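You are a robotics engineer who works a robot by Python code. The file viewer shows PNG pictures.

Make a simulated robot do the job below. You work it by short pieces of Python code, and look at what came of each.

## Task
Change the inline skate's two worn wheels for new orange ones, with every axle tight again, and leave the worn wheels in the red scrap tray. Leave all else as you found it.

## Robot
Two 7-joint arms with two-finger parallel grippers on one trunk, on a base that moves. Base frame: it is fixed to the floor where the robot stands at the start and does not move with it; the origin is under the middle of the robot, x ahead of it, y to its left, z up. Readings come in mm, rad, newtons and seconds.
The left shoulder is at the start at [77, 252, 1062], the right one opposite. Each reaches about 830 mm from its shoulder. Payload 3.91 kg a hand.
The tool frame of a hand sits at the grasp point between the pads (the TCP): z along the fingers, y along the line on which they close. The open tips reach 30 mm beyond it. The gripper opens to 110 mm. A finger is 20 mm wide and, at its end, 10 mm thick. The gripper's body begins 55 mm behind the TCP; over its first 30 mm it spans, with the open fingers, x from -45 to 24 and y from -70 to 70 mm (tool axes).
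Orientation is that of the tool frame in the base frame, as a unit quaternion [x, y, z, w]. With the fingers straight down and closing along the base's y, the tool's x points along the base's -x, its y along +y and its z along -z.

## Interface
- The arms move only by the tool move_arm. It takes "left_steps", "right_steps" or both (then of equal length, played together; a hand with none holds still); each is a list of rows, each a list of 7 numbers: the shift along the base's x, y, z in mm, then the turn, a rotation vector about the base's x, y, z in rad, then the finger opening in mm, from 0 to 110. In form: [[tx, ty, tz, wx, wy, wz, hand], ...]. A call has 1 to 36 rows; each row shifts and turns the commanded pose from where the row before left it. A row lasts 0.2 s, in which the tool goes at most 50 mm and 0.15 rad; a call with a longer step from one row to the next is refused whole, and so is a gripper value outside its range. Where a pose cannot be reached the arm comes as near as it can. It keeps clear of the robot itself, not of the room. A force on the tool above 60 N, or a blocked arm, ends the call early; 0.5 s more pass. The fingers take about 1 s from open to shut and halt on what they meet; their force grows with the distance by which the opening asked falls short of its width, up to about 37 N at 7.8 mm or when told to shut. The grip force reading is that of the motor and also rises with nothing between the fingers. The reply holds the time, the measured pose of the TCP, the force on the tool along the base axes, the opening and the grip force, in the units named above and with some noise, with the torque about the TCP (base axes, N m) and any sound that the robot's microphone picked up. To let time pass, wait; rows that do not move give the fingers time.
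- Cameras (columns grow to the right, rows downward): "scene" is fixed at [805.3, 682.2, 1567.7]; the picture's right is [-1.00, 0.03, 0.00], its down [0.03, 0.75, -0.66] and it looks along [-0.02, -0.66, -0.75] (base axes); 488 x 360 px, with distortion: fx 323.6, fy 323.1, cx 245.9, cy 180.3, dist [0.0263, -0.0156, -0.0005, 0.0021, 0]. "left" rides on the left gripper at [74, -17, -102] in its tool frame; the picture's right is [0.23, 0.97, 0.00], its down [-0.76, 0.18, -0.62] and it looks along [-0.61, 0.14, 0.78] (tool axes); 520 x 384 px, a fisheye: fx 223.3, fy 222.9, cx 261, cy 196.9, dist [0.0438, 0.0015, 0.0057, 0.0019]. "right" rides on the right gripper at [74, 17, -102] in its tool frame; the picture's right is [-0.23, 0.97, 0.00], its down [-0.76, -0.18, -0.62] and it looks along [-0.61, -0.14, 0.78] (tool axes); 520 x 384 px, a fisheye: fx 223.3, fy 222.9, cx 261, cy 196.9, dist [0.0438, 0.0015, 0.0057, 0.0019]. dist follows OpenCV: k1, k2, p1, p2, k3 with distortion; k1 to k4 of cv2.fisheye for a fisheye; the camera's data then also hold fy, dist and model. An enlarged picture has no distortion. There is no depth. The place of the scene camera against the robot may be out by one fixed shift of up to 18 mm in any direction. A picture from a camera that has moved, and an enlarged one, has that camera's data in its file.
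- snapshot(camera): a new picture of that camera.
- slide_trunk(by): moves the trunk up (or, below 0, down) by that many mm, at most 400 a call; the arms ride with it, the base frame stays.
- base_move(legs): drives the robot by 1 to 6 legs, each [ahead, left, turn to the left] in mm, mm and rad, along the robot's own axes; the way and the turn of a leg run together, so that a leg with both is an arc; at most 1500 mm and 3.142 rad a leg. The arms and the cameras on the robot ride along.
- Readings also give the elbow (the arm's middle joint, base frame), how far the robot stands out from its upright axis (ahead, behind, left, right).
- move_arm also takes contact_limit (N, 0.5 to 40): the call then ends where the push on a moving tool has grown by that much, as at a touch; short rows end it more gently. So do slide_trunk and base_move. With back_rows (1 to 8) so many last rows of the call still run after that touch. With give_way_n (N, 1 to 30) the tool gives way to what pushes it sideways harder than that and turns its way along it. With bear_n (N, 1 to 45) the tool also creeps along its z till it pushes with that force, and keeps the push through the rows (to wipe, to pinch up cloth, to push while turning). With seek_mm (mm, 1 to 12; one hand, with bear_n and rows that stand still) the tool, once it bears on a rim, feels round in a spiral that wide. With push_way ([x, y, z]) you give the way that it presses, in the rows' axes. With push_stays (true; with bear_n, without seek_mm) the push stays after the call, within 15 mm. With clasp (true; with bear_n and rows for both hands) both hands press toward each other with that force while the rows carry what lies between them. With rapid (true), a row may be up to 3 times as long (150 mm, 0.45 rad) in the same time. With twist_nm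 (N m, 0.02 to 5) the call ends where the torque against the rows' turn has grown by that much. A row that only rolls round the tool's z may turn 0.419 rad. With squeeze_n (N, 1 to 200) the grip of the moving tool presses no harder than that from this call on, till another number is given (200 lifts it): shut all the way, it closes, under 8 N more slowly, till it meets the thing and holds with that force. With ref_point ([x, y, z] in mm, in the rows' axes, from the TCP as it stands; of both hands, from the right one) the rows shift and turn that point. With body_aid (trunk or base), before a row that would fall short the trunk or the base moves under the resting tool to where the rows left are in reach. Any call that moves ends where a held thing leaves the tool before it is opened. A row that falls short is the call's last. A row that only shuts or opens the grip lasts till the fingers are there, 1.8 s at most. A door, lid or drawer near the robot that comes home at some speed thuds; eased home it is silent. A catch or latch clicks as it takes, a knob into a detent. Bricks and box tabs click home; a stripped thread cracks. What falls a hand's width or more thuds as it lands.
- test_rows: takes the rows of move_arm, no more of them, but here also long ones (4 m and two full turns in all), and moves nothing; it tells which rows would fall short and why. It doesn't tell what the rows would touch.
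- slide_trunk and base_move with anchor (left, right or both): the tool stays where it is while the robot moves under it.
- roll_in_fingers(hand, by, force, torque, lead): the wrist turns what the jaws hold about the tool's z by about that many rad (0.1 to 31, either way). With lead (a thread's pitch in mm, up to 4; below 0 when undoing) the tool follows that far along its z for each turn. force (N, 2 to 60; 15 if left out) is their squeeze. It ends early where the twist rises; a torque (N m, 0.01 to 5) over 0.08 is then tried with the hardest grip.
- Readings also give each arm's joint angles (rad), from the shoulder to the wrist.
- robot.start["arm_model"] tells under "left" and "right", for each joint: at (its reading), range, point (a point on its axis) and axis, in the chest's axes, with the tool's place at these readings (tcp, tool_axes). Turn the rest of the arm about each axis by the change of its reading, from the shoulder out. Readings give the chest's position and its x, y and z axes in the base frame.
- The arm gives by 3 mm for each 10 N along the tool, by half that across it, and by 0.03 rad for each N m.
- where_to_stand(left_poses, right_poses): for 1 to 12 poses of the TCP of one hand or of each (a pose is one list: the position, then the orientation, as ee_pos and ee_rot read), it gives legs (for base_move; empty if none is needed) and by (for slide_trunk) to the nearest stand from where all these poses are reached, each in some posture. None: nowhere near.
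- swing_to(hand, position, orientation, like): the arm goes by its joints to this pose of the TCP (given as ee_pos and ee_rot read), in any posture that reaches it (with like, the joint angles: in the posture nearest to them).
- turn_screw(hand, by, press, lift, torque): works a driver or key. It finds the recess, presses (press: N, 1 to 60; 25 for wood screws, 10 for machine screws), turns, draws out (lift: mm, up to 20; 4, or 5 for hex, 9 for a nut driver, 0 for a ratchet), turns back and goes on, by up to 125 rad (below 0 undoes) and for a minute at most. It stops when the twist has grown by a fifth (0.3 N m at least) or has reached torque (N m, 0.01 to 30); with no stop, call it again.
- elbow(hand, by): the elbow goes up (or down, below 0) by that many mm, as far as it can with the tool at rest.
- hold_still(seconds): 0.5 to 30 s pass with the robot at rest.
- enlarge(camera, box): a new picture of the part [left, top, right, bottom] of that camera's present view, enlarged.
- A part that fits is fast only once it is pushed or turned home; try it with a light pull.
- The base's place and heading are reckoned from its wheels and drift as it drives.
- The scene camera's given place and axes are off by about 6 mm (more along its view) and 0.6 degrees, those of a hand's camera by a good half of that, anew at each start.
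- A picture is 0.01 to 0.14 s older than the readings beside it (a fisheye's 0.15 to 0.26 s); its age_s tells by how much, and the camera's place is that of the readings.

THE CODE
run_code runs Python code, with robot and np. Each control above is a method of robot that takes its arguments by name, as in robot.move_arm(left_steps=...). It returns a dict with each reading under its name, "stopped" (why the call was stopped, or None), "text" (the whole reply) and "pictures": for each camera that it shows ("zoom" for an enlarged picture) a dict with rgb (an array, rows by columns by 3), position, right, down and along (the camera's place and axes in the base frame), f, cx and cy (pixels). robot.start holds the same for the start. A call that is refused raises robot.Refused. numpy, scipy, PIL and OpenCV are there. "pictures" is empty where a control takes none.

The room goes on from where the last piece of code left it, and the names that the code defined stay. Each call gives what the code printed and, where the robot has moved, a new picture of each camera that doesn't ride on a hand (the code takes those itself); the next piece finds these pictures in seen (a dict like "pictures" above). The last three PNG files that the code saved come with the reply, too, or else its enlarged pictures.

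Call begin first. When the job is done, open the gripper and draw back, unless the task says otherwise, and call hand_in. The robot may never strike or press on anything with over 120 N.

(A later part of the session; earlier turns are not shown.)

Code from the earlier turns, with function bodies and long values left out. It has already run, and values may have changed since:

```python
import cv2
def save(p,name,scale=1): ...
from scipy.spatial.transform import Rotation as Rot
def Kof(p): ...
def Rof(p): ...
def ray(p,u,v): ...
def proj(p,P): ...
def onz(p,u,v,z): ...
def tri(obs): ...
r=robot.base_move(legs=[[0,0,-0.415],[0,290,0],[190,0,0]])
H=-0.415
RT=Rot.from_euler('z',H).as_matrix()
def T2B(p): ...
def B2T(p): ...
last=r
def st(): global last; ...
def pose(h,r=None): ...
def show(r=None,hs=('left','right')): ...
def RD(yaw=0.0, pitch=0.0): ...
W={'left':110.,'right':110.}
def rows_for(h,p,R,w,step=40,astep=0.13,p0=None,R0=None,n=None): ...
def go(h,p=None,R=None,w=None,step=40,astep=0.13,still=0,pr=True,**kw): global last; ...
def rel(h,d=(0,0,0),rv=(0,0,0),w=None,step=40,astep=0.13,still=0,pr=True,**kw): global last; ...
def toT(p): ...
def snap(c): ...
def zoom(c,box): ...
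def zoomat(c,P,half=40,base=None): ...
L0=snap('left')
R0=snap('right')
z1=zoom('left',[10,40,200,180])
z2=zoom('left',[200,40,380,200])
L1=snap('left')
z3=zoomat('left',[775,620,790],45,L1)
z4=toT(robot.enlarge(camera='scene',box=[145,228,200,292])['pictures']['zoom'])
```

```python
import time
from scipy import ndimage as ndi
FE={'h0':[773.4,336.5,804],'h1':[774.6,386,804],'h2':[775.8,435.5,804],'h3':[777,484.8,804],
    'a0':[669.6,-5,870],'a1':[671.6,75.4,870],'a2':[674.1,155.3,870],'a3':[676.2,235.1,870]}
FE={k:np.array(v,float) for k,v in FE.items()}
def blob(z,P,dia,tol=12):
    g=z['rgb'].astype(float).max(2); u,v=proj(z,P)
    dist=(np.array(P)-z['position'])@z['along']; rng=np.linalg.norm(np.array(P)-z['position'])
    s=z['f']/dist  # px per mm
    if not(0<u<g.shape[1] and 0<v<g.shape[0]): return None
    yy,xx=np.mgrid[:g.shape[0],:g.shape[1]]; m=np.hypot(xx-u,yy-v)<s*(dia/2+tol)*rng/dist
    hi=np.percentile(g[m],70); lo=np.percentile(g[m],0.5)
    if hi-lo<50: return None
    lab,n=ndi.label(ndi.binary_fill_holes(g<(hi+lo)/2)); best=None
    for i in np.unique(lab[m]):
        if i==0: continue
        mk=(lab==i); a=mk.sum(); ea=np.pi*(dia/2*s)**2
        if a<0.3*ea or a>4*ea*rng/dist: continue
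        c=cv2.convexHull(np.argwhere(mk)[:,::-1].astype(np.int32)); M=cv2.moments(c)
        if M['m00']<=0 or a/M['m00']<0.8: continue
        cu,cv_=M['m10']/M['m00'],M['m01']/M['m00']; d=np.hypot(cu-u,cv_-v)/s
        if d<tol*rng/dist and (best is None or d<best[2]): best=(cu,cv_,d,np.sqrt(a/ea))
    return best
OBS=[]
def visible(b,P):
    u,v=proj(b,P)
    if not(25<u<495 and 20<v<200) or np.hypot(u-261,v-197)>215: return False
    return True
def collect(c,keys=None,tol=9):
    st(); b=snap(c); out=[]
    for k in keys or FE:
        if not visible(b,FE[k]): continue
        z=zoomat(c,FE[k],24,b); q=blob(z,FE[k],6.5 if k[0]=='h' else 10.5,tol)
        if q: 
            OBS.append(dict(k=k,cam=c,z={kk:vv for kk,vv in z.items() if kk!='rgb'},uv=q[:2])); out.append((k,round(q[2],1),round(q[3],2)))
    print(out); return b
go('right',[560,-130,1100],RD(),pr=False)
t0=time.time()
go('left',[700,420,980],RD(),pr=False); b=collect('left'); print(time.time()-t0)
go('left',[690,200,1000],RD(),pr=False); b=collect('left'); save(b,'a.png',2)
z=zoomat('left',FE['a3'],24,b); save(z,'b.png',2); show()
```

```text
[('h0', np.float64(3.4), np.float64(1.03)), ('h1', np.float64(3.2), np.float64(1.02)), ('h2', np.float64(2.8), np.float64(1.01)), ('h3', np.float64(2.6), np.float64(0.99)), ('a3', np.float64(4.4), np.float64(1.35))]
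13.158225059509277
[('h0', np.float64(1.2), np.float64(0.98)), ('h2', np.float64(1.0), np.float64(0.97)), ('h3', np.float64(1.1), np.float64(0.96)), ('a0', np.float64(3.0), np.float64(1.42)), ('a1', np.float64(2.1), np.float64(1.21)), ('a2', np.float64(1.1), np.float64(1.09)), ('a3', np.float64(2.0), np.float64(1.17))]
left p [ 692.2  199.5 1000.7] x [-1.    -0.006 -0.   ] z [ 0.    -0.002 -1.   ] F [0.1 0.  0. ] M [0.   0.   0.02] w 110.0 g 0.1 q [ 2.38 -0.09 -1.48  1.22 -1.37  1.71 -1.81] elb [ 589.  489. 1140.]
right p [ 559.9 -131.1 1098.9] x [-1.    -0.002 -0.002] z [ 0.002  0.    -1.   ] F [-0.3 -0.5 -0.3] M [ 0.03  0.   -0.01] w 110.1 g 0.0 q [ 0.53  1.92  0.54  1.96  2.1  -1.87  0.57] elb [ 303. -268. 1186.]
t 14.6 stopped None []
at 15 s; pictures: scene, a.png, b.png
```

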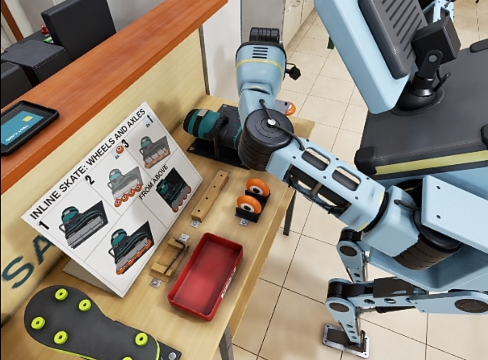

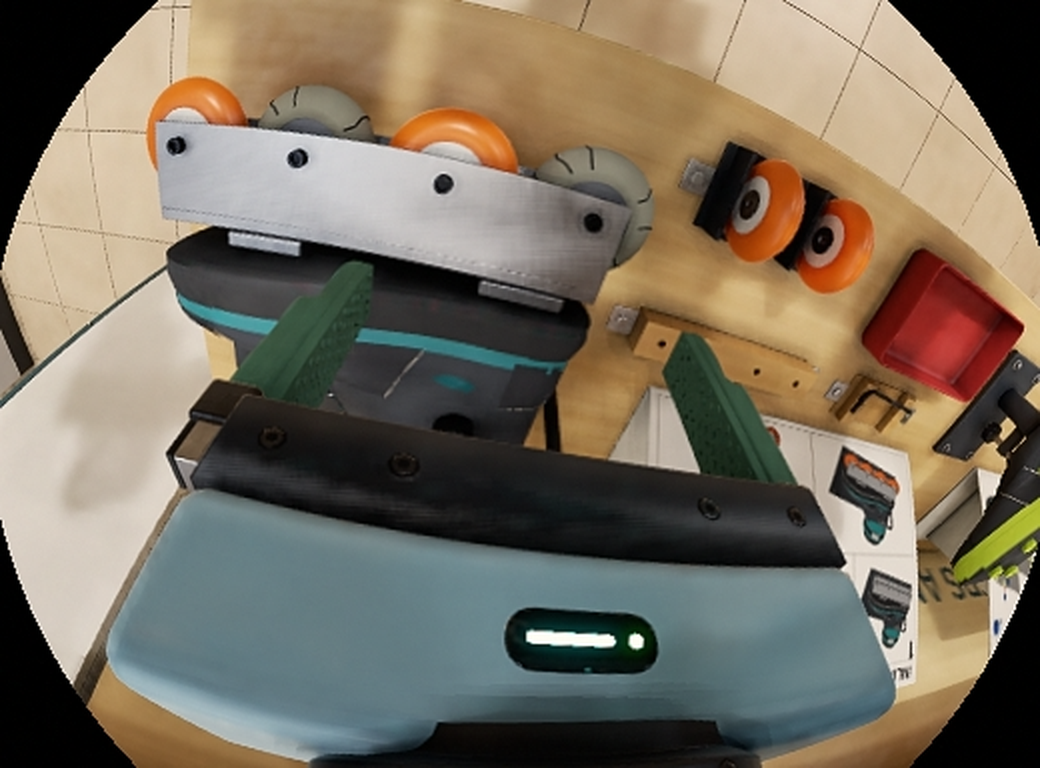

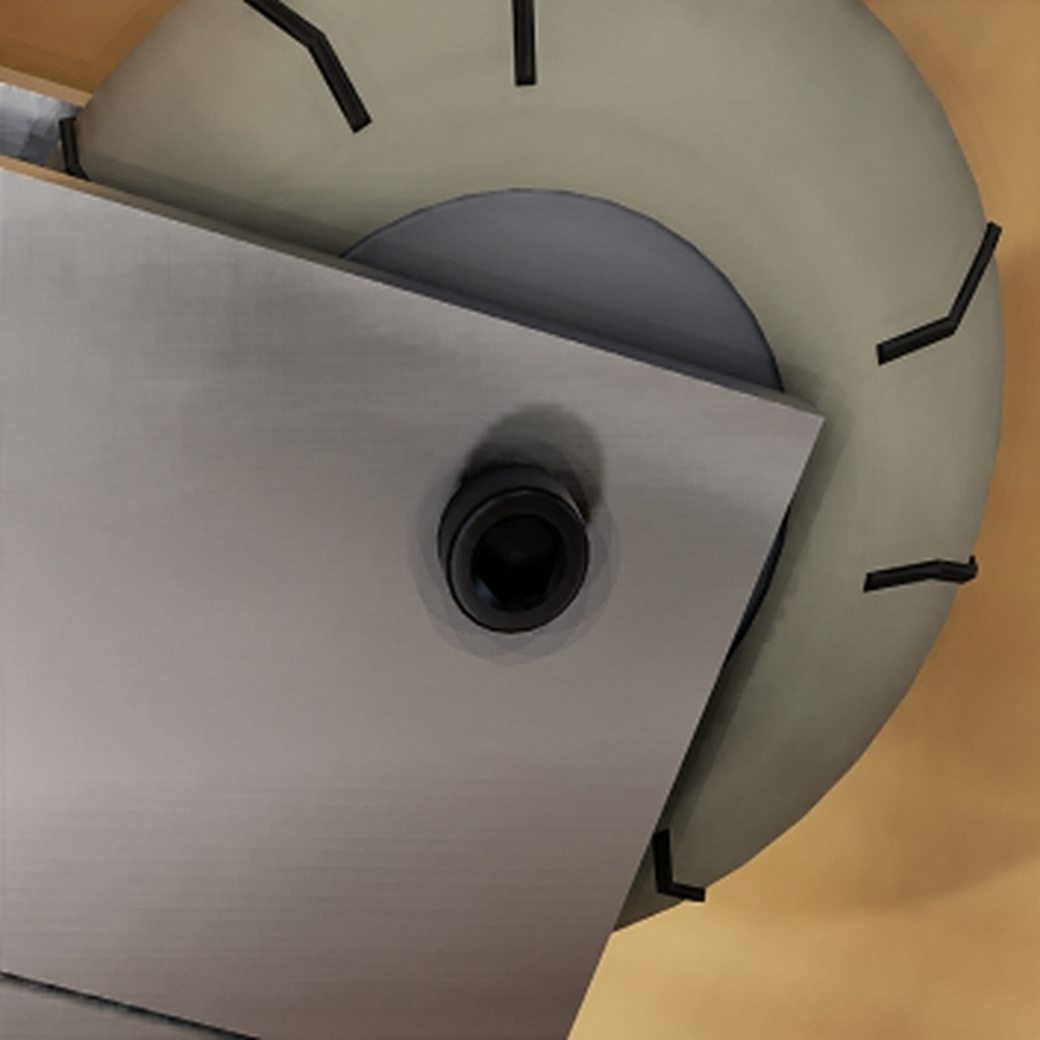

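```python
views=[([700,330,990],RD(-0.7)),([660,300,980],RD(0,0.45)),([720,300,990],RD(0.8)),([720,380,970],RD(1.57)),([700,200,980],RD(1.57)),([690,330,990],RD(2.3)),([720,330,980],RD(1.2,0.4)),([720,330,990],RD(0.3,-0.3))]
for p,R in views:
    rows=rows_for('left',p,R,110.)
    t=robot.test_rows(left_steps=rows); print(t['text'][:200])
    go('left',p,R,pr=False); b=collect('left'); show(hs=('left',))
```

```text
every row is in reach
[('h0', np.float64(0.6), np.float64(1.03)), ('h1', np.float64(1.0), np.float64(1.05)), ('h2', np.float64(1.2), np.float64(1.08)), ('h3', np.float64(1.5), np.float64(1.09)), ('a1', np.float64(2.7), np.float64(1.22)), ('a2', np.float64(4.0), np.float64(0.8))]
left p [698.8 331.6 987.9] x [-0.763  0.646 -0.004] z [ 0.006  0.001 -1.   ] F [0.1 0.1 0.6] M [0.03 0.01 0.  ] w 110.0 g 0.1 q [ 2.31  0.3  -1.45  1.58 -1.4   1.74 -2.54] elb [ 592.  614. 1121.]
t 16.7 stopped None []
every row is in reach
[('h0', np.float64(0.7), np.float64(0.93)), ('h1', np.float64(0.7), np.float64(0.91)), ('h2', np.float64(0.6), np.float64(0.9)), ('h3', np.float64(1.0), np.float64(0.9)), ('a2', np.float64(1.4), np.float64(1.28)), ('a3', np.float64(1.0), np.float64(1.24))]
left p [660.9 299.5 981.8] x [-0.9   -0.001 -0.436] z [ 0.436  0.002 -0.9  ] F [-0.4  0.2 -0.6] M [0.   0.   0.01] w 110.0 g 0.1 q [ 2.38  0.27 -1.52  1.97 -1.76  1.64 -1.46] elb [ 587.  606. 1142.]
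t 18.9 stopped None []
every row is in reach
[('h0', np.float64(3.2), np.float64(1.04)), ('h1', np.float64(2.9), np.float64(0.99)), ('h2', np.float64(2.6), np.float64(0.95)), ('a3', np.float64(4.0), np.float64(1.12))]
left p [718.8 299.9 989.9] x [-0.701 -0.713  0.006] z [-0.004 -0.005 -1.   ] F [ 0.8 -1.4 -0.1] M [ 0.02 -0.    0.01] w 110.0 g 0.2 q [ 2.31  0.18 -1.45  1.42 -1.42  1.74 -1.1 ] elb [ 596.  578. 1119.]
t 21.5 stopped None []
every row is in reach
[('h0', np.float64(6.0), np.float64(0.91)), ('h1', np.float64(4.5), np.float64(1.11)), ('h2', np.float64(4.2), np.float64(1.05)), ('h3', np.float64(3.8), np.float64(0.99))]
left p [719.4 379.6 969.9] x [ 0.009 -1.     0.001] z [ 0.002 -0.001 -1.   ] F [ 0.4 -0.7 -0.7] M [0.01 0.03 0.  ] w 110.0 g 0.2 q [ 2.28  0.41 -1.49  1.6  -1.43  1.7  -0.37] elb [ 577.  654. 1115.]
t 23.7 stopped None []
every row is in reach
[('h0', np.float64(4.3), np.float64(0.96)), ('a2', np.float64(4.7), np.float64(1.09)), ('a3', np.float64(3.8), np.float64(1.08))]
left p [700.3 202.4 979.1] x [-0.003 -1.     0.   ] z [ 0.  0. -1.] F [1.2 0.1 0.2] M [-0.01 -0.01  0.  ] w 110.0 g 0.0 q [ 2.3  -0.09 -1.48  1.2  -1.44  1.7  -0.27] elb [ 594.  486. 1126.]
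t 25.7 stopped None []
every row is in reach
[('h0', np.float64(6.9), np.float64(0.89)), ('h1', np.float64(5.4), np.float64(1.16)), ('h2', np.float64(5.2), np.float64(1.12)), ('h3', np.float64(5.0), np.float64(1.08)), ('a2', np.float64(7.8), np.float64(1.39)), ('a3', np.float64(6.9), np.float64(1.16))]
left p [690.1 329.  990.5] x [ 0.666 -0.746 -0.006] z [-0.005  0.003 -1.   ] F [-0.   0.3  0.2] M [ 0.01 -0.02  0.  ] w 110.0 g 0.1 q [ 2.36  0.3  -1.51  1.6  -1.35  1.7   0.47] elb [ 588.  614. 1137.]
t 27.8 stopped None []
every row is in reach
[('h0', np.float64(3.1), np.float64(1.11)), ('h1', np.float64(2.9), np.float64(1.01)), ('h2', np.float64(2.8), np.float64(0.94)), ('h3', np.float64(2.8), np.float64(0.88))]
left p [721.5 330.4 979.6] x [-0.336 -0.86  -0.385] z [ 0.142  0.358 -0.923] F [-0.1 -0.2  0.1] M [-0.02  0.01  0.02] w 110.0 g 0.1 q [ 2.51  0.1  -1.78  1.45 -1.42  1.77 -0.66] elb [ 581.  546. 1180.]
t 30.5 stopped None []
every row is in reach
[('h0', np.float64(4.7), np.float64(1.06)), ('h1', np.float64(4.3), np.float64(1.04)), ('a2', np.float64(6.9), np.float64(1.34)), ('a3', np.float64(5.9), np.float64(1.13))]
left p [720.2 330.1 991. ] x [-0.912 -0.285  0.295] z [-0.28  -0.093 -0.956] F [-0.7 -0.3 -0.4] M [-0.02  0.01  0.02] w 110.0 g 0.0 q [ 2.31  0.23 -1.5   1.26 -1.14  1.78 -1.74] elb [ 596.  591. 1119.]
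t 33.1 stopped None []
at 33 s; pictures: scene, 113_zoom.png, 114_zoom.png, 115_zoom.png
```

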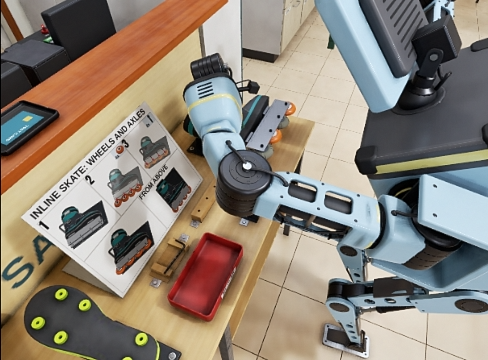

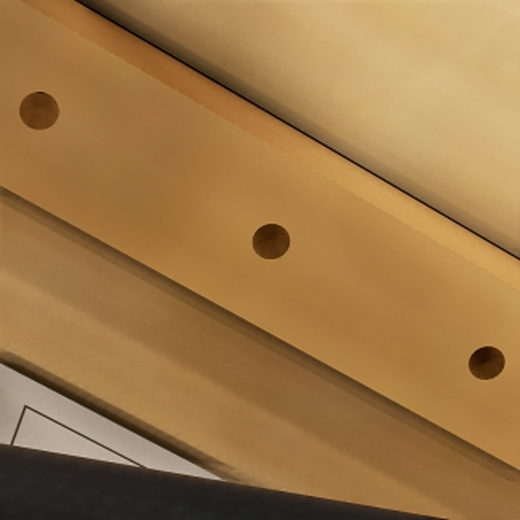

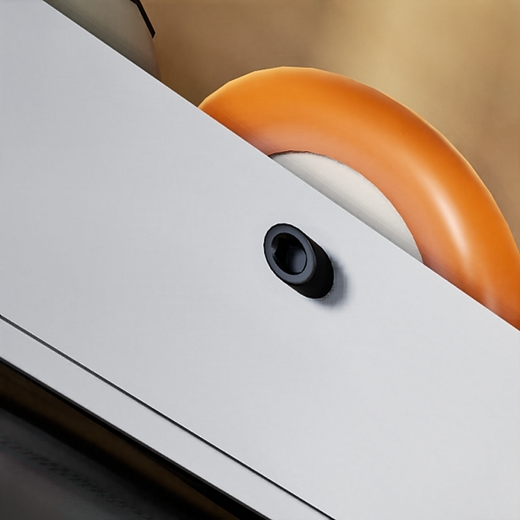

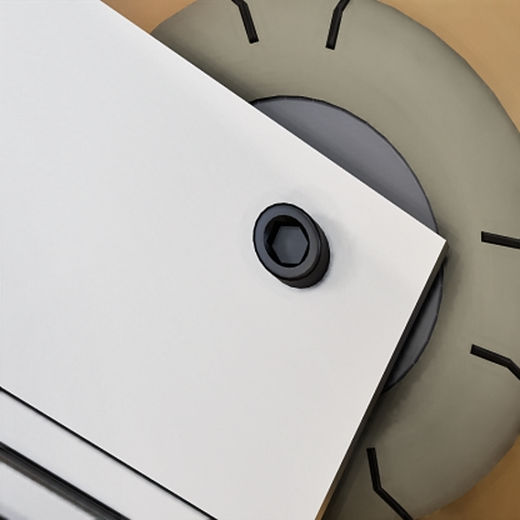

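```python
from scipy.optimize import least_squares
CAL={'left':np.zeros(6),'right':np.zeros(6)}
def corr(z,c6=None):
    c6=CAL[z['cam']] if c6 is None else c6
    R=Rof(z); q=dict(z); q['position']=z['position']+R@c6[:3]
    R2=R@Rot.from_rotvec(c6[3:]).as_matrix(); q['right'],q['down'],q['along']=R2.T; return q
def bundle(cams=('left',)):
    ks=sorted(FE); ob=[o for o in OBS if o['cam'] in cams]
    def res(x,raw=False):
        cs={c:x[6*i:6*i+6] for i,c in enumerate(cams)}; P=dict(zip(ks,x[6*len(cams):].reshape(-1,3))); out=[]
        for o in ob:
            z=corr(o['z'],cs[o['cam']]); oo,d=ray(z,*o['uv']); e=P[o['k']]-oo; out.append(e-d*(e@d))
        if raw: return np.array(out)
        pri=np.concatenate([np.r_[cs[c][:3]/4,cs[c][3:]/0.008]*0.3 for c in cams])
        return np.r_[np.ravel(out),pri,0.001*(x[6*len(cams):]-x0[6*len(cams):])]
    x0=np.r_[np.zeros(6*len(cams)),np.ravel([FE[k] for k in ks])]
    s=least_squares(res,x0,loss='soft_l1',f_scale=0.4,x_scale=np.r_[[1,1,1,.003,.003,.003]*len(cams),np.ones(3*len(ks))])
    e=np.linalg.norm(res(s.x,True),axis=1); print('err',np.round(e,1),'median',np.median(e))
    for i,c in enumerate(cams): CAL[c]=s.x[6*i:6*i+6]; print(c,CAL[c][:3],CAL[c][3:]*1000)
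    for k,p in zip(ks,s.x[6*len(cams):].reshape(-1,3)): FE[k]=p; print(k,p.round(2))
bundle()
```

```text
err [0.5 0.9 1.  1.1 0.4 0.1 0.1 0.1 0.  0.6 0.5 0.4 1.2 1.1 0.9 1.  0.6 1.  0.4 0.5 0.6 0.4 0.2 0.5 0.6 0.3 0.4 0.5 1.3 1.3 1.2 1.2 0.3 0.8 0.4 1.7 0.6 0.5 0.3
 0.7 0.9 1.1 0.8 0.6 0.6 1.  1.1 1.  0.5] median 0.5968509198949836
left [-2.087  4.22  -3.081] [ 5.378  1.509 -7.023]
a0 [670.12  -9.62 873.9 ]
a1 [671.87  73.15 877.8 ]
a2 [672.74 153.68 878.65]
a3 [674.77 233.25 877.73]
h0 [771.64 334.9  807.64]
h1 [772.98 384.53 807.8 ]
h2 [774.3  434.09 807.74]
h3 [775.49 483.62 807.59]
at 33 s; pictures: none, as the robot has not moved
```

```python
for o in OBS[:12]: print(o['k'],o['z']['position'],o['z']['along'],o['z']['tcp'][0])
go('left',[640,560,1020],RD(),pr=False)
def collect(c,keys=None,tol=9):
    st(); b=snap(c); out=[]
    for k in keys or FE:
        if not visible(b,FE[k]): continue
        z=zoomat(c,FE[k],24,b); q=blob(corr(z),FE[k],6.5 if k[0]=='h' else 10.5,tol)
        if q: 
            OBS.append(dict(k=k,cam=c,z={kk:vv for kk,vv in z.items() if kk!='rgb'},uv=q[:2])); out.append((k,round(float(q[2]),1),round(float(q[3]),2)))
    print(out); return b
views=[([680,40,990],RD()),([690,200,980],RD()),([700,150,980],RD(0.7)),([650,160,980],RD(0,0.45)),([700,250,990],RD(-0.8)),([700,130,980],RD(-1.57)),([690,200,990],RD(-2.3)),([700,150,990],RD(-0.3,-0.3))]
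for p,R in views:
    rows=rows_for('right',p,R,110.)
    t=robot.test_rows(right_steps=rows); print(t['text'][:200])
    if 'every row' not in t['text']: continue
    go('right',p,R,pr=False); b=collect('right',tol=12); show(hs=('right',))
```

```text
h0 [ 623.154  400.659 1080.4  ] [ 0.609  0.141 -0.781] [698.867 419.046 979.1  ]
h1 [ 623.154  400.659 1080.4  ] [ 0.609  0.141 -0.781] [698.867 419.046 979.1  ]
h2 [ 623.154  400.659 1080.4  ] [ 0.609  0.141 -0.781] [698.867 419.046 979.1  ]
h3 [ 623.154  400.659 1080.4  ] [ 0.609  0.141 -0.781] [698.867 419.046 979.1  ]
a3 [ 623.154  400.659 1080.4  ] [ 0.609  0.141 -0.781] [698.867 419.046 979.1  ]
h0 [ 616.678  183.953 1102.7  ] [ 0.608  0.143 -0.781] [ 692.209  199.529 1000.7  ]
h2 [ 616.678  183.953 1102.7  ] [ 0.608  0.143 -0.781] [ 692.209  199.529 1000.7  ]
h3 [ 616.678  183.953 1102.7  ] [ 0.608  0.143 -0.781] [ 692.209  199.529 1000.7  ]
a0 [ 616.678  183.953 1102.7  ] [ 0.608  0.143 -0.781] [ 692.209  199.529 1000.7  ]
a1 [ 616.678  183.953 1102.7  ] [ 0.608  0.143 -0.781] [ 692.209  199.529 1000.7  ]
a2 [ 616.678  183.953 1102.7  ] [ 0.608  0.143 -0.781] [ 692.209  199.529 1000.7  ]
a3 [ 616.678  183.953 1102.7  ] [ 0.608  0.143 -0.781] [ 692.209  199.529 1000.7  ]
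every row is in reach
[('h0', 6.0, 1.01), ('a0', 4.0, 1.09), ('a1', 0.7, 1.16), ('a2', 3.5, 1.11), ('a3', 5.8, 1.3)]
right p [680.1  41.8 990.5] x [-1.    -0.002 -0.002] z [ 0.002  0.    -1.   ] F [ 0.4 -0.2  0.6] M [ 0.01 -0.03  0.01] w 110.1 g 0.0 q [-0.15  2.41  0.81  1.89  2.12 -1.31  0.84] elb [ 460. -164. 1241.]
t 37.2 stopped None []
right hand would fall short: row 4 (row 4: joint 2 at its end (1 is at the shoulder); short by 38.0 mm and 0.0 rad; another posture of the arm reaches the last pose; with body_aid the robot looks for 
every row is in reach
[('a0', 6.8, 1.38), ('a1', 3.7, 1.12), ('a2', 1.6, 1.02)]
right p [701.  149.3 978.8] x [-0.764 -0.646  0.006] z [-0.004 -0.005 -1.   ] F [ 0.  -0.1 -0.5] M [-0.02  0.   -0.01] w 110.1 g 0.1 q [-0.6   2.56  1.35  1.75  1.92 -1.53  0.43] elb [ 543. -116. 1173.]
t 39.4 stopped None []
every row is in reach
[('h0', 3.9, 0.91), ('h1', 4.7, 0.92), ('h2', 5.5, 0.92), ('a0', 4.0, 1.21), ('a1', 1.4, 1.1), ('a2', 0.5, 1.15), ('a3', 2.7, 1.15)]
right p [649.8 159.9 981.9] x [-0.9    0.002 -0.437] z [ 0.437  0.006 -0.9  ] F [-0.8  0.2 -0.6] M [-0.01 -0.    0.  ] w 110.1 g 0.0 q [-0.45  2.48  1.29  2.25  1.5  -1.35  1.59] elb [ 517. -143. 1200.]
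t 41.7 stopped None []
right hand would fall short: row 3, 4, 5, 6, 7, 8 (row 3: joint 2 at its end (1 is at the shoulder); short by 13.0 mm and 0.105 rad; another posture of the arm reaches the last pose; with body_aid the
every row is in reach
[('a1', 1.3, 1.05), ('a2', 5.0, 1.04), ('a3', 8.6, 1.13)]
right p [698.  129.4 979.2] x [ 0.001  1.    -0.002] z [-0.004 -0.002 -1.   ] F [-1.1 -0.6 -0.2] M [-0.01 -0.03  0.01] w 110.1 g 0.0 q [-0.52  2.52  1.24  1.78  1.96 -1.47  2.65] elb [ 531. -126. 1197.]
t 45.2 stopped None []
right hand would fall short: row 3, 4, 5, 6 (row 3: joint 2, 7 at its end (1 is at the shoulder); short by 10.0 mm and 0.087 rad; another posture of the arm reaches the last pose; with body_aid the ro
right hand would fall short: row 10, 11 (row 10: joint 2 at its end (1 is at the shoulder); short by 3.0 mm and 0.087 rad; another posture of the arm reaches the last pose; with body_aid the robot loo
at 45 s; pictures: scene, 152_zoom.png, 153_zoom.png, 154_zoom.png
```

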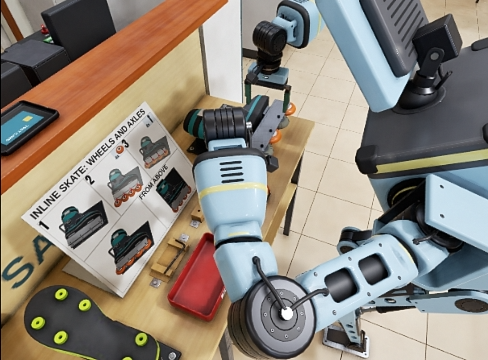

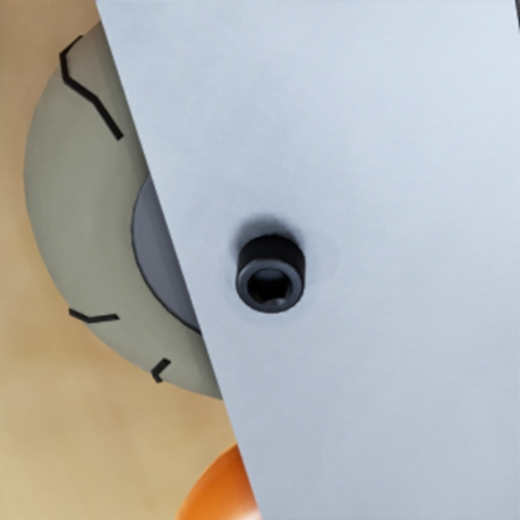

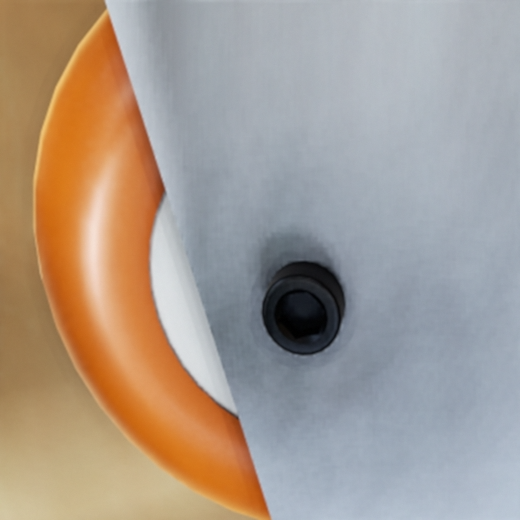

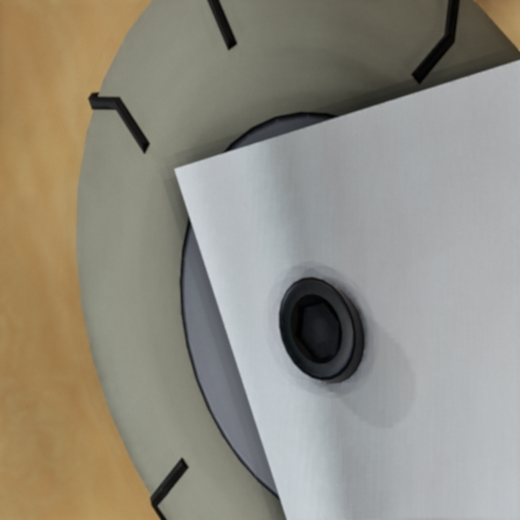

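```python
bundle(('left','right'))
AM=robot.start['arm_model']
def fk(h,q,r=None,allp=False):
    r=r or last; m=AM[h]; R=np.eye(3); t=np.zeros(3); pts=[]
    for i in range(7):
        a=np.array(m['axis'][i]);a=a/np.linalg.norm(a); p=np.array(m['point'][i]); pts.append(R@p+t)
        Ri=Rot.from_rotvec(a*(q[i]-m['at'][i])).as_matrix(); t=t+R@(p-Ri@p); R=R@Ri
    C=np.array(r['chest axes']).T; c=np.array(r['chest position'])
    P=RT.T@(C@(R@np.array(m['tcp'])+t)+c); RR=RT.T@C@R@np.array(m['tool_axes']).T
    if allp: return P,RR,np.array([RT.T@(C@x+c) for x in pts])
    return P,RR
for h in ('left','right'): print(fk(h,last[h+'_joint angles']),pose(h))
def ik(h,p,R,q0,wq=0.5):
    lo,hi=np.array(AM[h]['range']).T
    def f(q):
        P,RR=fk(h,q); return np.r_[P-p,300*Rot.from_matrix(RR@R.T).as_rotvec(),wq*(q-q0)]
    s=least_squares(f,np.clip(q0,lo+.06,hi-.06),bounds=(lo+.05,hi-.05)); return s.x,np.linalg.norm(s.fun[:6])
def iks(h,p,R,n=30):
    lo,hi=np.array(AM[h]['range']).T; rng=np.random.default_rng(0); out=[]
    for i in range(n):
        q,e=ik(h,np.array(p,float),R,rng.uniform(lo,hi),0.05)
        if e<1: out.append((np.min(np.minimum(q-lo,hi-q)[:6]),q))
    out.sort(key=lambda x:-x[0])
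    for m,q in out[:10]: print(round(m,2),q.round(2),'elbow',fk(h,q,allp=True)[2][3].round(0))
iks('right',[675,235,960],RD())
```

```text
err [1.  1.3 1.5 1.5 0.4 0.1 0.2 0.2 0.4 0.2 0.2 0.8 0.7 0.7 0.5 0.5 1.1 1.7 0.3 0.3 0.6 0.4 0.2 0.3 0.5 0.3 0.3 0.5 1.3 1.1 1.  0.9 0.3 1.4 1.2 1.5 0.6 0.7 0.6
 0.6 0.5 1.1 0.9 0.6 0.6 1.3 1.4 1.4 1.1 0.3 0.1 1.2 0.2 0.2 0.1 0.4 0.2 0.6 0.2 0.1 0.2 0.6 1.6 0.9 0.4 1.4 1.7] median 0.5762162242587183
left [-2.544  2.594 -3.036] [ 2.16   1.583 -5.43 ]
right [-2.803 -0.557 -3.941] [-0.49   5.498 -1.602]
a0 [668.33  -7.05 876.13]
a1 [670.59  72.58 876.55]
a2 [672.76 152.74 876.61]
a3 [674.77 232.53 876.14]
h0 [771.9  334.58 806.84]
h1 [773.29 384.31 806.8 ]
h2 [774.57 433.94 807.1 ]
h3 [775.83 483.46 807.07]
(array([ 640.27 ,  557.465, 1019.25 ]), array([[-1.   ,  0.001, -0.   ],
       [ 0.001,  1.   ,  0.003],
       [ 0.   ,  0.003, -1.   ]])) (array([ 640.636,  557.413, 1020.3  ]), array([[-1.   , -0.   , -0.   ],
       [-0.   ,  1.   ,  0.002],
       [ 0.   ,  0.002, -1.   ]]))
(array([698.553, 128.984, 978.652]), array([[ 0.005,  1.   , -0.005],
       [ 1.   , -0.005, -0.002],
       [-0.002, -0.005, -1.   ]])) (array([697.974, 129.4  , 979.2  ]), array([[ 0.001,  1.   , -0.004],
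       [ 1.   , -0.001, -0.002],
       [-0.002, -0.004, -1.   ]]))
0.47 [ 2.42  0.39 -1.67  1.75 -1.31  1.54 -1.8 ] elbow [ 578.  -58. 1151.]
0.46 [ 2.51  0.38 -1.77  1.75 -1.24  1.46 -1.82] elbow [ 571.  -54. 1175.]
0.38 [ 2.59  0.36 -1.87  1.75  1.97 -1.38  1.29] elbow [ 563.  -49. 1197.]
0.13 [ 2.08  0.36 -1.25  1.75 -1.56  1.88 -1.75] elbow [ 593.  -47. 1056.]
0.11 [ 2.06  0.35 -1.22  1.75 -1.58  1.9  -1.75] elbow [ 593.  -46. 1051.]
0.05 [ 2.01  0.33 -1.16  1.75  1.52 -1.96  1.39] elbow [ 594.  -40. 1036.]
0.05 [ 2.92  0.18 -2.3   1.75  2.36 -1.06  1.05] elbow [ 520.    4. 1283.]
0.05 [ 2.01  0.33 -1.16  1.75  1.52 -1.96  1.39] elbow [ 594.  -40. 1036.]
0.05 [ 2.01  0.33 -1.16  1.75  1.52 -1.96  1.39] elbow [ 594.  -40. 1036.]
0.05 [ 2.01  0.33 -1.16  1.75  1.52 -1.96  1.39] elbow [ 594.  -40. 1036.]
at 45 s; pictures: none, as the robot has not moved
```

```python
def swing(h,p,R,like=None):
    global last
    kw={} if like is None else dict(like=[float(x) for x in like])
    last=robot.swing_to(hand=h,position=[float(x) for x in T2B(p)],orientation=[float(x) for x in Rot.from_matrix(RT@R).as_quat()],**kw); show(hs=(h,)); return last
go('right',[600,0,1100],RD())
q,e=ik('right',np.array([600,0,1100.]),RD(),np.array([2.42,0.39,-1.67,1.75,-1.31,1.54,-1.8])); print(q,e)
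try: swing('right',[600,0,1100],RD(),q)
except robot.Refused as ex: print(ex)
```

```text
right p [ 599.4    0.1 1098.5] x [-1.    -0.004  0.003] z [-0.003  0.003 -1.   ] F [-0.8 -0.4  0.5] M [ 0.01 -0.01  0.  ] w 110.1 g 0.1 q [-0.22  2.11  1.35  1.98  2.12 -1.83  0.98] elb [ 414. -229. 1196.]
t 48.3 stopped None ["right joints allow a turn about the tool's z of: [2.094, -4.014]"]
[ 2.677  1.042 -1.491  1.978 -1.075  1.947 -2.093] 0.0008542750978870803
right p [ 599.9    0.3 1098.9] x [-1.    -0.004  0.004] z [-0.004  0.001 -1.   ] F [-0.3  0.2 -0.5] M [-0.03 -0.01 -0.01] w 110.1 g 0.1 q [ 2.67  1.04 -1.49  1.97 -1.07  1.95 -2.1 ] elb [ 439. -232. 1164.]
t 55.5 stopped None []
at 56 s; pictures: scene
```

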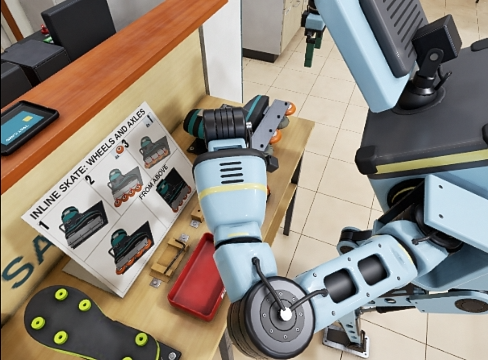

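```python
SK=-0.027  # skate yaw in table axes
def RH(side=1,yaw=0.,tilt=0.):
    # level hand, fingers along +U; camera (tool x) toward +V if side=1
    z=np.array([1.,0,0]); x=np.array([0,side,0.]); y=np.cross(z,x)
    return Rot.from_euler('z',yaw+SK).as_matrix()@Rot.from_euler('y',tilt).as_matrix()@np.c_[x,y,z]
for h in ('left','right'):
  for V in (72,232):
    for U in (570,630):
      print(h,V,U); 
      lo,hi=np.array(AM[h]['range']).T; rng=np.random.default_rng(0); out=[]
      for i in range(16):
        q,e=ik(h,np.array([U,V,855.]),RH(1),rng.uniform(lo,hi),0.05)
        if e<1: out.append((np.min(np.minimum(q-lo,hi-q)[:6]),q))
      out.sort(key=lambda x:-x[0])
      for m,q in out[:3]: print('  ',round(m,2),q.round(2),'elbow',fk(h,q,allp=True)[2][3].round(0))
print(B2T(last['chest position']))
```

```text
left 72 570
left 72 630
left 232 570
   0.05 [ 0.03 -0.35 -0.89  2.04 -1.76 -0.59 -0.54] elbow [132. 408. 790.]
   0.05 [ 0.03 -0.35 -0.89  2.04 -1.76 -0.59 -0.54] elbow [132. 408. 790.]
left 232 630
   0.05 [ 0.27 -0.35 -0.82  1.95 -1.51 -0.66 -0.66] elbow [201. 410. 765.]
   0.05 [ 0.27 -0.35 -0.82  1.95 -1.51 -0.66 -0.66] elbow [201. 410. 765.]
right 72 570
right 72 630
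   0.05 [ 0.26  0.51 -0.43  2.46  2.27  0.81 -0.52] elbow [ 209. -109.  771.]
   0.05 [ 0.09 -0.35  0.01  2.46 -2.81  0.45 -2.17] elbow [154. 154. 771.]
   0.05 [ 0.09 -0.35  0.02  2.46 -2.81  0.45 -2.18] elbow [154. 155. 771.]
right 232 570
   0.17 [ 0.38  0.2  -1.    2.34  1.8   1.09 -0.57] elbow [225.  -1. 734.]
   0.17 [ 0.81  0.38 -1.36  2.34 -1.21 -1.55  2.71] elbow [356. -53. 753.]
   0.17 [ 1.09  0.4  -1.6   2.34 -1.11 -1.8   2.82] elbow [430. -59. 786.]
right 232 630
   0.26 [ 0.93  0.38 -1.27  2.25 -1.04 -1.49  2.76] elbow [394. -55. 767.]
   0.26 [ 0.96  0.39 -1.3   2.25 -1.03 -1.52  2.78] elbow [401. -57. 771.]
   0.05 [ 0.07 -0.35 -0.54  2.25  2.02  0.38 -1.05] elbow [149. 170. 779.]
[ 253.068  293.443 1073.   ]
at 56 s; pictures: none, as the robot has not moved
```

```python
def rod(a,t):
    K=np.array([[0,-a[2],a[1]],[a[2],0,-a[0]],[-a[1],a[0],0]]); return np.eye(3)+np.sin(t)*K+(1-np.cos(t))*K@K
AMn={h:dict(a=np.array(AM[h]['axis'])/np.linalg.norm(AM[h]['axis'],axis=1)[:,None],p=np.array(AM[h]['point']),at=np.array(AM[h]['at']),tcp=np.array(AM[h]['tcp']),ax=Rot.from_matrix(np.array(AM[h]['tool_axes']).T).as_matrix(),rg=np.array(AM[h]['range'])) for h in ('left','right')}
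def chest(): return RT.T@np.array(last['chest axes']).T, B2T(last['chest position'])
def fkj(h,q,ch):
    m=AMn[h]; R,t=ch; pts=[];axs=[]
    for i in range(7):
        pts.append(R@m['p'][i]+t); axs.append(R@m['a'][i]); Ri=rod(m['a'][i],q[i]-m['at'][i]); t=t+R@(m['p'][i]-Ri@m['p'][i]); R=R@Ri
    P=R@m['tcp']+t; pts=np.array(pts);axs=np.array(axs)
    return P,R@m['ax'],np.r_[np.cross(axs,P-pts).T,300*axs.T],pts
def ik2(h,p,R,q0,ch=None,it=40,center=0.15):
    ch=ch or chest(); lo,hi=AMn[h]['rg'].T; q=np.array(q0,float)
    for k in range(it):
        P,RR,J,pts=fkj(h,q,ch); e=np.r_[p-P,300*Rot.from_matrix(R@RR.T).as_rotvec()]
        Jp=J.T@np.linalg.inv(J@J.T+100*np.eye(6)); g=center*(np.exp(-(q-lo)/0.3)-np.exp(-(hi-q)/0.3))*(k<it-4)
        dq=Jp@e+(np.eye(7)-Jp@J)@g; dq*=min(1,0.4/max(np.abs(dq).max(),1e-9)); q=np.clip(q+dq,lo+.02,hi-.02)
    P,RR,J,pts=fkj(h,q,ch); e=np.linalg.norm(np.r_[p-P,300*Rot.from_matrix(R@RR.T).as_rotvec()])
    return q,e,np.min(np.minimum(q-lo,hi-q)[:6]),pts[3]
C0,c0=chest(); base0=B2T([*last['robot x, y, heading'][:2],0]); print(base0)
qd=[2.4,0.4,-1.67,1.75,1.83,-1.54,1.3]; ql=[1.0,0.3,-1.2,1.8,-0.5,-1.0,-0.4]
t0=time.time()
for dU in (0,-50,-100):
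  for dV in (-80,-160,-240):
    ch=(C0,c0+[dU,dV,0]); out=[]
    for p,R,q0 in [([671,72,900],RD(),qd),([675,232,900],RD(),qd),([772,335,840],RD(),qd),([650,420,830],RD(),qd),([670,600,830],RD(),qd),([630,72,855],RH(1,-.2),ql),([575,72,855],RH(1,-.2),ql),([630,232,855],RH(1,-.2),ql),([575,232,855],RH(1,-.2),ql)]:
        q,e,m,el=ik2('left',np.array(p,float),R,q0,ch); out.append(round(m,2) if e<2 else -1)
    for p in ([671,72,960],[675,232,960]):
        q,e,m,el=ik2('right',np.array(p,float),RD(),qd,ch); out.append(round(m,2) if e<2 else -1)
    print(dU,dV,np.array(out))
print(time.time()-t0)
```

```text
[190.02  295.169   0.   ]
0 -80 [0.19 0.52 0.56 0.47 0.54 0.31 0.29 0.27 0.18 0.41 0.45]
0 -160 [0.44 0.5  0.55 0.47 0.54 0.46 0.38 0.13 0.03 0.44 0.34]
0 -240 [ 0.52  0.48  0.54  0.53  0.55  0.27  0.18  0.06 -1.    0.45  0.06]
-50 -80 [0.12 0.5  0.54 0.57 0.55 0.32 0.31 0.38 0.26 0.41 0.43]
-50 -160 [0.4  0.5  0.54 0.55 0.54 0.53 0.45 0.25 0.12 0.43 0.27]
-50 -240 [ 0.5   0.48  0.54  0.54  0.54  0.38  0.26  0.18  0.05  0.43 -1.  ]
-100 -80 [-1.    0.48  0.51  0.57  0.55  0.32  0.32  0.5   0.36  0.4   0.4 ]
-100 -160 [0.31 0.48 0.52 0.56 0.55 0.53 0.53 0.38 0.23 0.41 0.15]
-100 -240 [ 0.48  0.47  0.52  0.55  0.54  0.5   0.36  0.32  0.17  0.4  -1.  ]
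4.848021507263184
at 56 s; pictures: none, as the robot has not moved
```

```python
last=robot.base_move(legs=[[-75,-120,0]]); show()
print(last['robot x, y, heading'],chest())
for p,R in [([770,620,815],RD(1.57)),([770,620,815],RD(-1.57))]:
    print(ik2('left',np.array(p,float),R,qd))
p=np.array([580,440,1040.])
q,e,m,el=ik2('left',p,RD(),qd); print(q,e,m,el)
swing('left',p,RD(),q)
```

```text
left p [ 565.8  438.  1019.4] x [-1.    -0.002  0.   ] z [-0.     0.002 -1.   ] F [-0.5 -0.1 -0.8] M [-0.02 -0.01  0.01] w 110.0 g 0.1 q [ 2.4   0.96 -1.43  1.99 -1.28  1.83 -2.07] elb [ 398.  683. 1123.]
right p [ 525.1 -120.2 1101.7] x [-1.    -0.006  0.002] z [-0.002  0.002 -1.   ] F [-0.3  0.2 -0.6] M [ 0.    0.   -0.01] w 110.1 g 0.1 q [ 2.67  1.04 -1.49  1.97 -1.07  1.95 -2.09] elb [ 363. -350. 1165.]
t 57.6 stopped None []
[177.0, 109.9, -0.407] (array([[ 0.846, -0.006,  0.534],
       [ 0.005,  1.   ,  0.003],
       [-0.534,  0.   ,  0.846]]), array([ 177.684,  172.372, 1072.9  ]))
(array([ 2.079,  0.706, -1.681,  0.81 ,  1.641, -1.436,  1.665]), np.float64(4.531762102156341e-09), np.float64(0.5708001096756508), array([ 463.809,  619.424, 1044.116]))
(array([ 2.059,  0.707, -1.631,  0.811,  1.605, -1.453, -1.473]), np.float64(4.8140883457787536e-09), np.float64(0.5543379125770622), array([ 463.343,  619.666, 1040.204]))
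[ 2.542  0.931 -1.57   1.898  1.913 -1.798  1.   ] 1.4417237636864664e-12 0.20868156753706635 [ 395.945  674.761 1150.885]
left p [ 580.1  439.9 1040.1] x [-1.    -0.004  0.002] z [-0.002 -0.    -1.   ] F [-0.3 -0.3  0.1] M [-0.02 -0.01  0.03] w 110.0 g 0.1 q [ 2.5   0.93 -1.51  1.9   1.9  -1.83  1.01] elb [ 400.  672. 1142.]
t 64.0 stopped None []
at 64 s; pictures: scene
```

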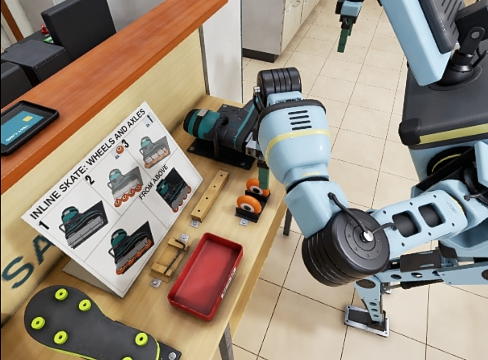

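```python
for k in list(FE): FE['o'+k]=FE[k].copy()
for o in OBS: o['k']='o'+o['k']
KEYS=['h0','h1','h2','h3','a0','a1','a2','a3']
def chk(h,p,R):
    t=robot.test_rows(**{h+'_steps':rows_for(h,p,R,W[h])[:36]})['text']
    if 'every row' not in t: print(h,p,t[:420]); return False
    return True
views=[([700,400,960],RD()),([720,380,950],RD(1.2)),([720,330,960],RD(-1.2)),([700,230,960],RD()),([690,100,960],RD()),([690,130,960],RD(-1.3)),([640,160,950],RD(0,0.5)),([690,180,960],RD(1.2))]
for p,R in views:
    if not chk('left',p,R): continue
    go('left',p,R,pr=False); b=collect('left',KEYS); print(np.round(last['left_joint angles'],2))
go('left',[620,480,1000],RD(),pr=False)
views=[([690,60,970],RD()),([700,230,970],RD()),([700,200,970],RD(-1.0)),([700,160,970],RD(0.9)),([650,150,960],RD(0,0.4))]
for p,R in views:
    if not chk('right',p,R): continue
    go('right',p,R,pr=False); b=collect('right',KEYS); print(np.round(last['right_joint angles'],2))
bundle(('left','right')); show()
```

```text
[('h0', 3.8, 1.02), ('h1', 4.0, 0.97), ('h2', 4.2, 0.97), ('h3', 4.5, 0.95), ('a3', 2.5, 1.31)]
[ 2.3   0.65 -1.58  1.48  1.7  -1.68  0.82]
[('h0', 1.8, 1.14), ('h1', 1.8, 1.07), ('h2', 1.9, 1.0), ('h3', 1.8, 0.93)]
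[ 2.3   0.57 -1.63  1.37  1.7  -1.63  2.  ]
[('h0', 4.2, 1.07), ('h1', 4.6, 1.12), ('h2', 5.0, 1.19), ('h3', 5.8, 1.24), ('a3', 3.6, 1.11)]
[ 2.27  0.45 -1.55  1.32  1.68 -1.69 -0.32]
[('h0', 2.2, 0.97), ('h2', 2.7, 0.95), ('h3', 2.8, 0.96), ('a1', 1.8, 1.37), ('a2', 1.7, 1.13), ('a3', 2.5, 1.11)]
[ 2.26  0.25 -1.56  1.29  1.69 -1.65  1.04]
[('a0', 1.9, 1.17), ('a1', 2.9, 1.1), ('a2', 3.5, 1.18), ('a3', 3.0, 1.26)]
[ 2.28 -0.13 -1.54  0.92  1.69 -1.67  1.06]
[('a1', 1.4, 1.09), ('a2', 2.7, 1.15)]
[ 2.27 -0.04 -1.51  1.05  1.66 -1.68 -0.21]
[('h0', 1.6, 0.85), ('h1', 2.0, 0.82), ('h2', 2.2, 0.82), ('h3', 2.4, 0.82), ('a0', 1.2, 1.3), ('a1', 0.8, 1.16), ('a2', 1.6, 1.17), ('a3', 0.7, 1.1)]
[ 2.31  0.21 -1.59  1.79  1.25 -1.55  1.58]
[('a2', 2.0, 1.04), ('a3', 2.4, 1.13)]
[ 2.2   0.11 -1.42  1.2   1.59 -1.74  2.29]
[('h0', 1.1, 1.04), ('a0', 1.4, 1.14), ('a1', 2.1, 1.16), ('a2', 1.0, 1.15), ('a3', 1.6, 1.37)]
[ 2.36  0.42 -1.64  1.44 -1.37  1.63 -2.12]
[('h1', 1.2, 1.01), ('h2', 1.7, 1.03), ('h3', 2.5, 1.03), ('a0', 0.2, 1.29), ('a1', 0.7, 1.24), ('a2', 0.6, 1.13), ('a3', 1.2, 1.17)]
[ 2.33 -0.09 -1.61  0.93 -1.38  1.65 -2.11]
[('h0', 1.6, 1.25), ('a2', 1.9, 1.14), ('a3', 1.8, 1.07)]
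[ 2.35  0.01 -1.66  1.06 -1.34  1.6  -1.09]
[('a1', 2.2, 1.23), ('a2', 1.3, 1.04), ('a3', 1.7, 1.08)]
[ 2.28  0.13 -1.55  1.18 -1.44  1.67 -2.98]
[('h0', 1.6, 0.92), ('h1', 2.2, 0.93), ('h2', 2.9, 0.93), ('a0', 0.7, 1.17), ('a1', 0.9, 1.09), ('a2', 1.9, 1.19), ('a3', 0.8, 1.18)]
[ 2.34  0.32 -1.61  1.79 -1.77  1.52 -1.66]
err [0.9 1.4 1.5 1.6 0.6 0.5 0.6 0.4 0.9 0.5 0.7 0.8 1.1 1.2 1.  1.  1.2 1.3 0.2 0.1 0.2 0.3 0.2 0.2 0.6 0.4 0.3 0.8 1.2 1.1 1.  0.8 0.4 1.7 1.5 1.7 0.7 0.7 0.7
 0.7 0.6 1.1 0.8 0.5 0.2 1.  1.1 0.8 0.6 0.5 0.5 1.5 0.3 0.3 0.2 0.7 0.4 0.9 0.6 0.6 0.5 0.6 1.7 0.7 0.9 1.6 1.6 1.3 1.4 1.4 1.1 0.8 0.6 0.5 0.6 0.9 1.8 1.8
 1.7 1.9 1.6 0.1 0.1 0.2 0.3 0.5 0.4 1.2 1.4 1.1 0.5 0.3 0.4 0.6 0.5 0.6 0.7 0.9 1.  0.9 1.1 0.6 1.  0.4 0.5 1.2 0.3 0.1 1.1 1.2 1.3 0.9 0.7 0.9 0.1 0.3 0.2
 0.7 1.3 1.6 1.6 0.2 0.1 0.1 0.5 0.4 1.2 0.2] median 0.7189094547768786
left [-2.778  4.707 -3.552] [ 7.429  2.207 -4.003]
right [-1.273 -0.235 -4.873] [ 0.372  1.517 -4.509]
a0 [666.99  -6.36 877.7 ]
a1 [669.37  73.26 877.31]
a2 [671.17 153.44 877.29]
a3 [673.38 233.46 876.4 ]
h0 [771.21 336.23 805.22]
h1 [772.4  386.3  805.24]
h2 [773.62 436.5  805.25]
h3 [774.98 486.9  805.04]
oa0 [667.79  -6.88 877.29]
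oa1 [670.46  72.59 876.99]
oa2 [672.36 152.8  877.8 ]
oa3 [674.59 232.55 876.93]
oh0 [771.96 334.76 806.65]
oh1 [773.51 384.7  806.37]
oh2 [774.9  434.57 806.58]
oh3 [776.1  484.15 806.94]
left p [ 619.7  478.7 1000.7] x [-1.    -0.002 -0.002] z [ 0.002  0.002 -1.   ] F [-0.1  0.3  0.5] M [ 0.01 -0.04  0.02] w 110.0 g 0.2 q [ 2.26  0.96 -1.36  1.79  1.71 -1.86  0.86] elb [ 405.  681. 1098.]
right p [648.7 150.7 960.1] x [-0.922 -0.003 -0.388] z [ 0.388 -0.004 -0.922] F [-0.1 -1.2  0.4] M [0.01 0.03 0.03] w 110.1 g 0.1 q [ 2.34  0.32 -1.61  1.79 -1.77  1.52 -1.66] elb [ 516. -155. 1131.]
t 103.2 stopped None []
at 103 s; pictures: scene, 277_zoom.png, 278_zoom.png, 279_zoom.png
```

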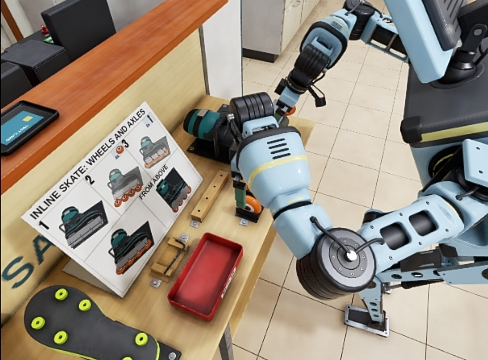

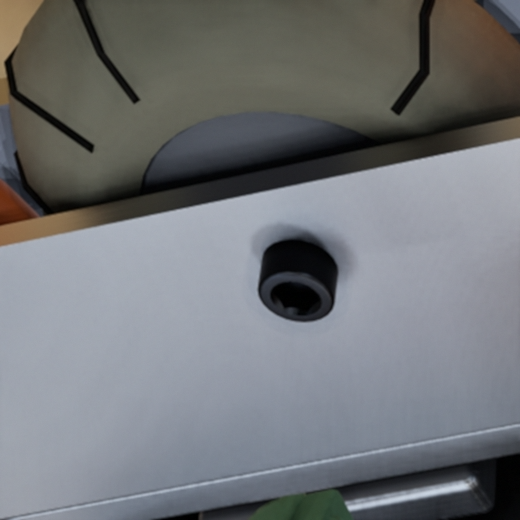

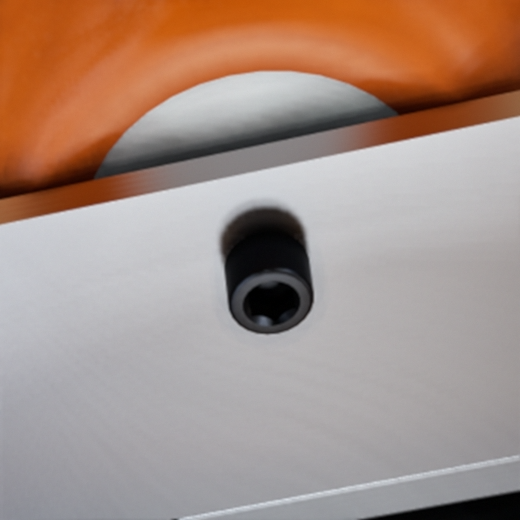

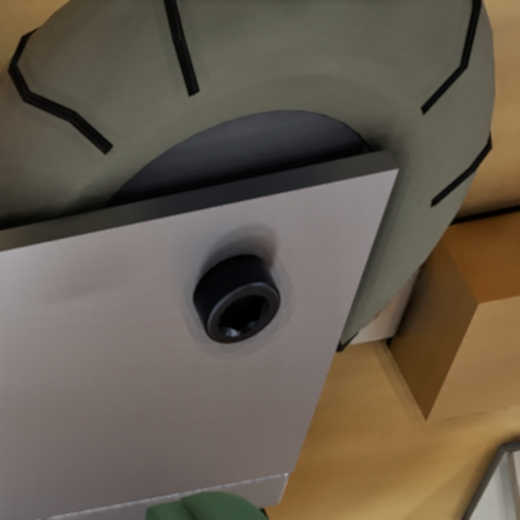

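```python
go('right',[560,-60,1040],RD(),pr=False)
ps_=[];qs=[];cs=[]
for i in range(8):
    st(); p,R=pose('left'); b=snap('left'); ps_.append(np.r_[p,Rot.from_matrix(R@RD().T).as_rotvec()*1000]); qs.append(last['left_joint angles']); cs.append(np.r_[b['position'],b['along']*1000])
print(np.array(ps_).round(1)); print(np.std(ps_,0),np.std(qs,0)*1000,np.std(cs,0))
for side in (1,-1):
    print(side,ik2('left',np.array([560,200,860.]),RH(side,-.2),ql))
```

```text
[[ 619.7  478.7 1000.7    2.4   -1.5    2.2]
 [ 619.7  478.7 1000.7    2.4   -1.5    2.2]
 [ 619.7  478.7 1000.7    2.4   -1.5    2.2]
 [ 619.7  478.7 1000.7    2.4   -1.5    2.2]
 [ 619.7  478.7 1000.7    0.4   -2.     2.2]
 [ 619.7  478.7 1000.7    2.4   -1.5    2.2]
 [ 619.7  478.7 1000.7    2.4   -1.5    2.2]
 [ 619.7  478.7 1000.7    2.4   -1.5    2.2]]
[0.    0.    0.    0.647 0.136 0.   ] [0. 0. 0. 0. 0. 0. 0.] [0.013 0.03  0.033 0.017 0.04  0.043]
1 (array([ 0.851,  0.386, -1.157,  2.256, -0.917, -1.15 , -0.448]), np.float64(4.6263435229849604e-11), np.float64(0.2575304033159629), array([294.229, 524.48 , 763.211]))
-1 (array([ 1.851,  0.323, -2.108,  2.256, -0.541, -1.853, -2.853]), np.float64(1.5091641844520483e-11), np.float64(0.15431075261349525), array([498.371, 507.139, 960.967]))
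at 109 s; pictures: scene
```

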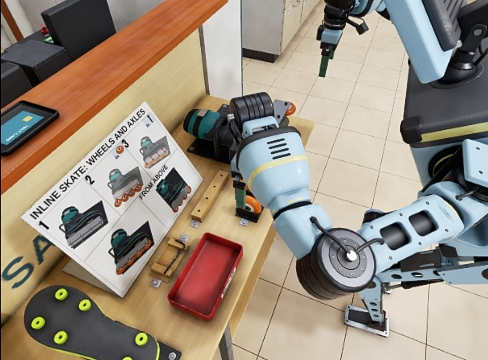

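```python
if chk('left',[570,300,980],RH(1,-.2)):
    go('left',[570,300,980],RH(1,-.2))
    if chk('left',[560,150,870],RH(1,-.2)):
        go('left',[560,200,930],RH(1,-.2),pr=False); go('left',[560,150,875],RH(1,-.2))
        st(); S1=corr(snap('left')); save(S1,'a.png',2)
        s2=corr(zoomat('left',[660,190,860],60)); save(s2,'b.png',2)
        s3=corr(zoomat('left',[660,73,860],30)); save(s3,'c.png',2)
```

```text
left [570, 300, 980] left hand would fall short: row 12, 13, 14, 15, 16, 17, 18 (row 12: joint 4 at its end (1 is at the shoulder); short by 9.0 mm and 0.105 rad; the last pose is in reach with the trunk moved by 100.0 mm; with body_aid the robot looks for a place from which the rows are in reach)
at 109 s; pictures: scene
```

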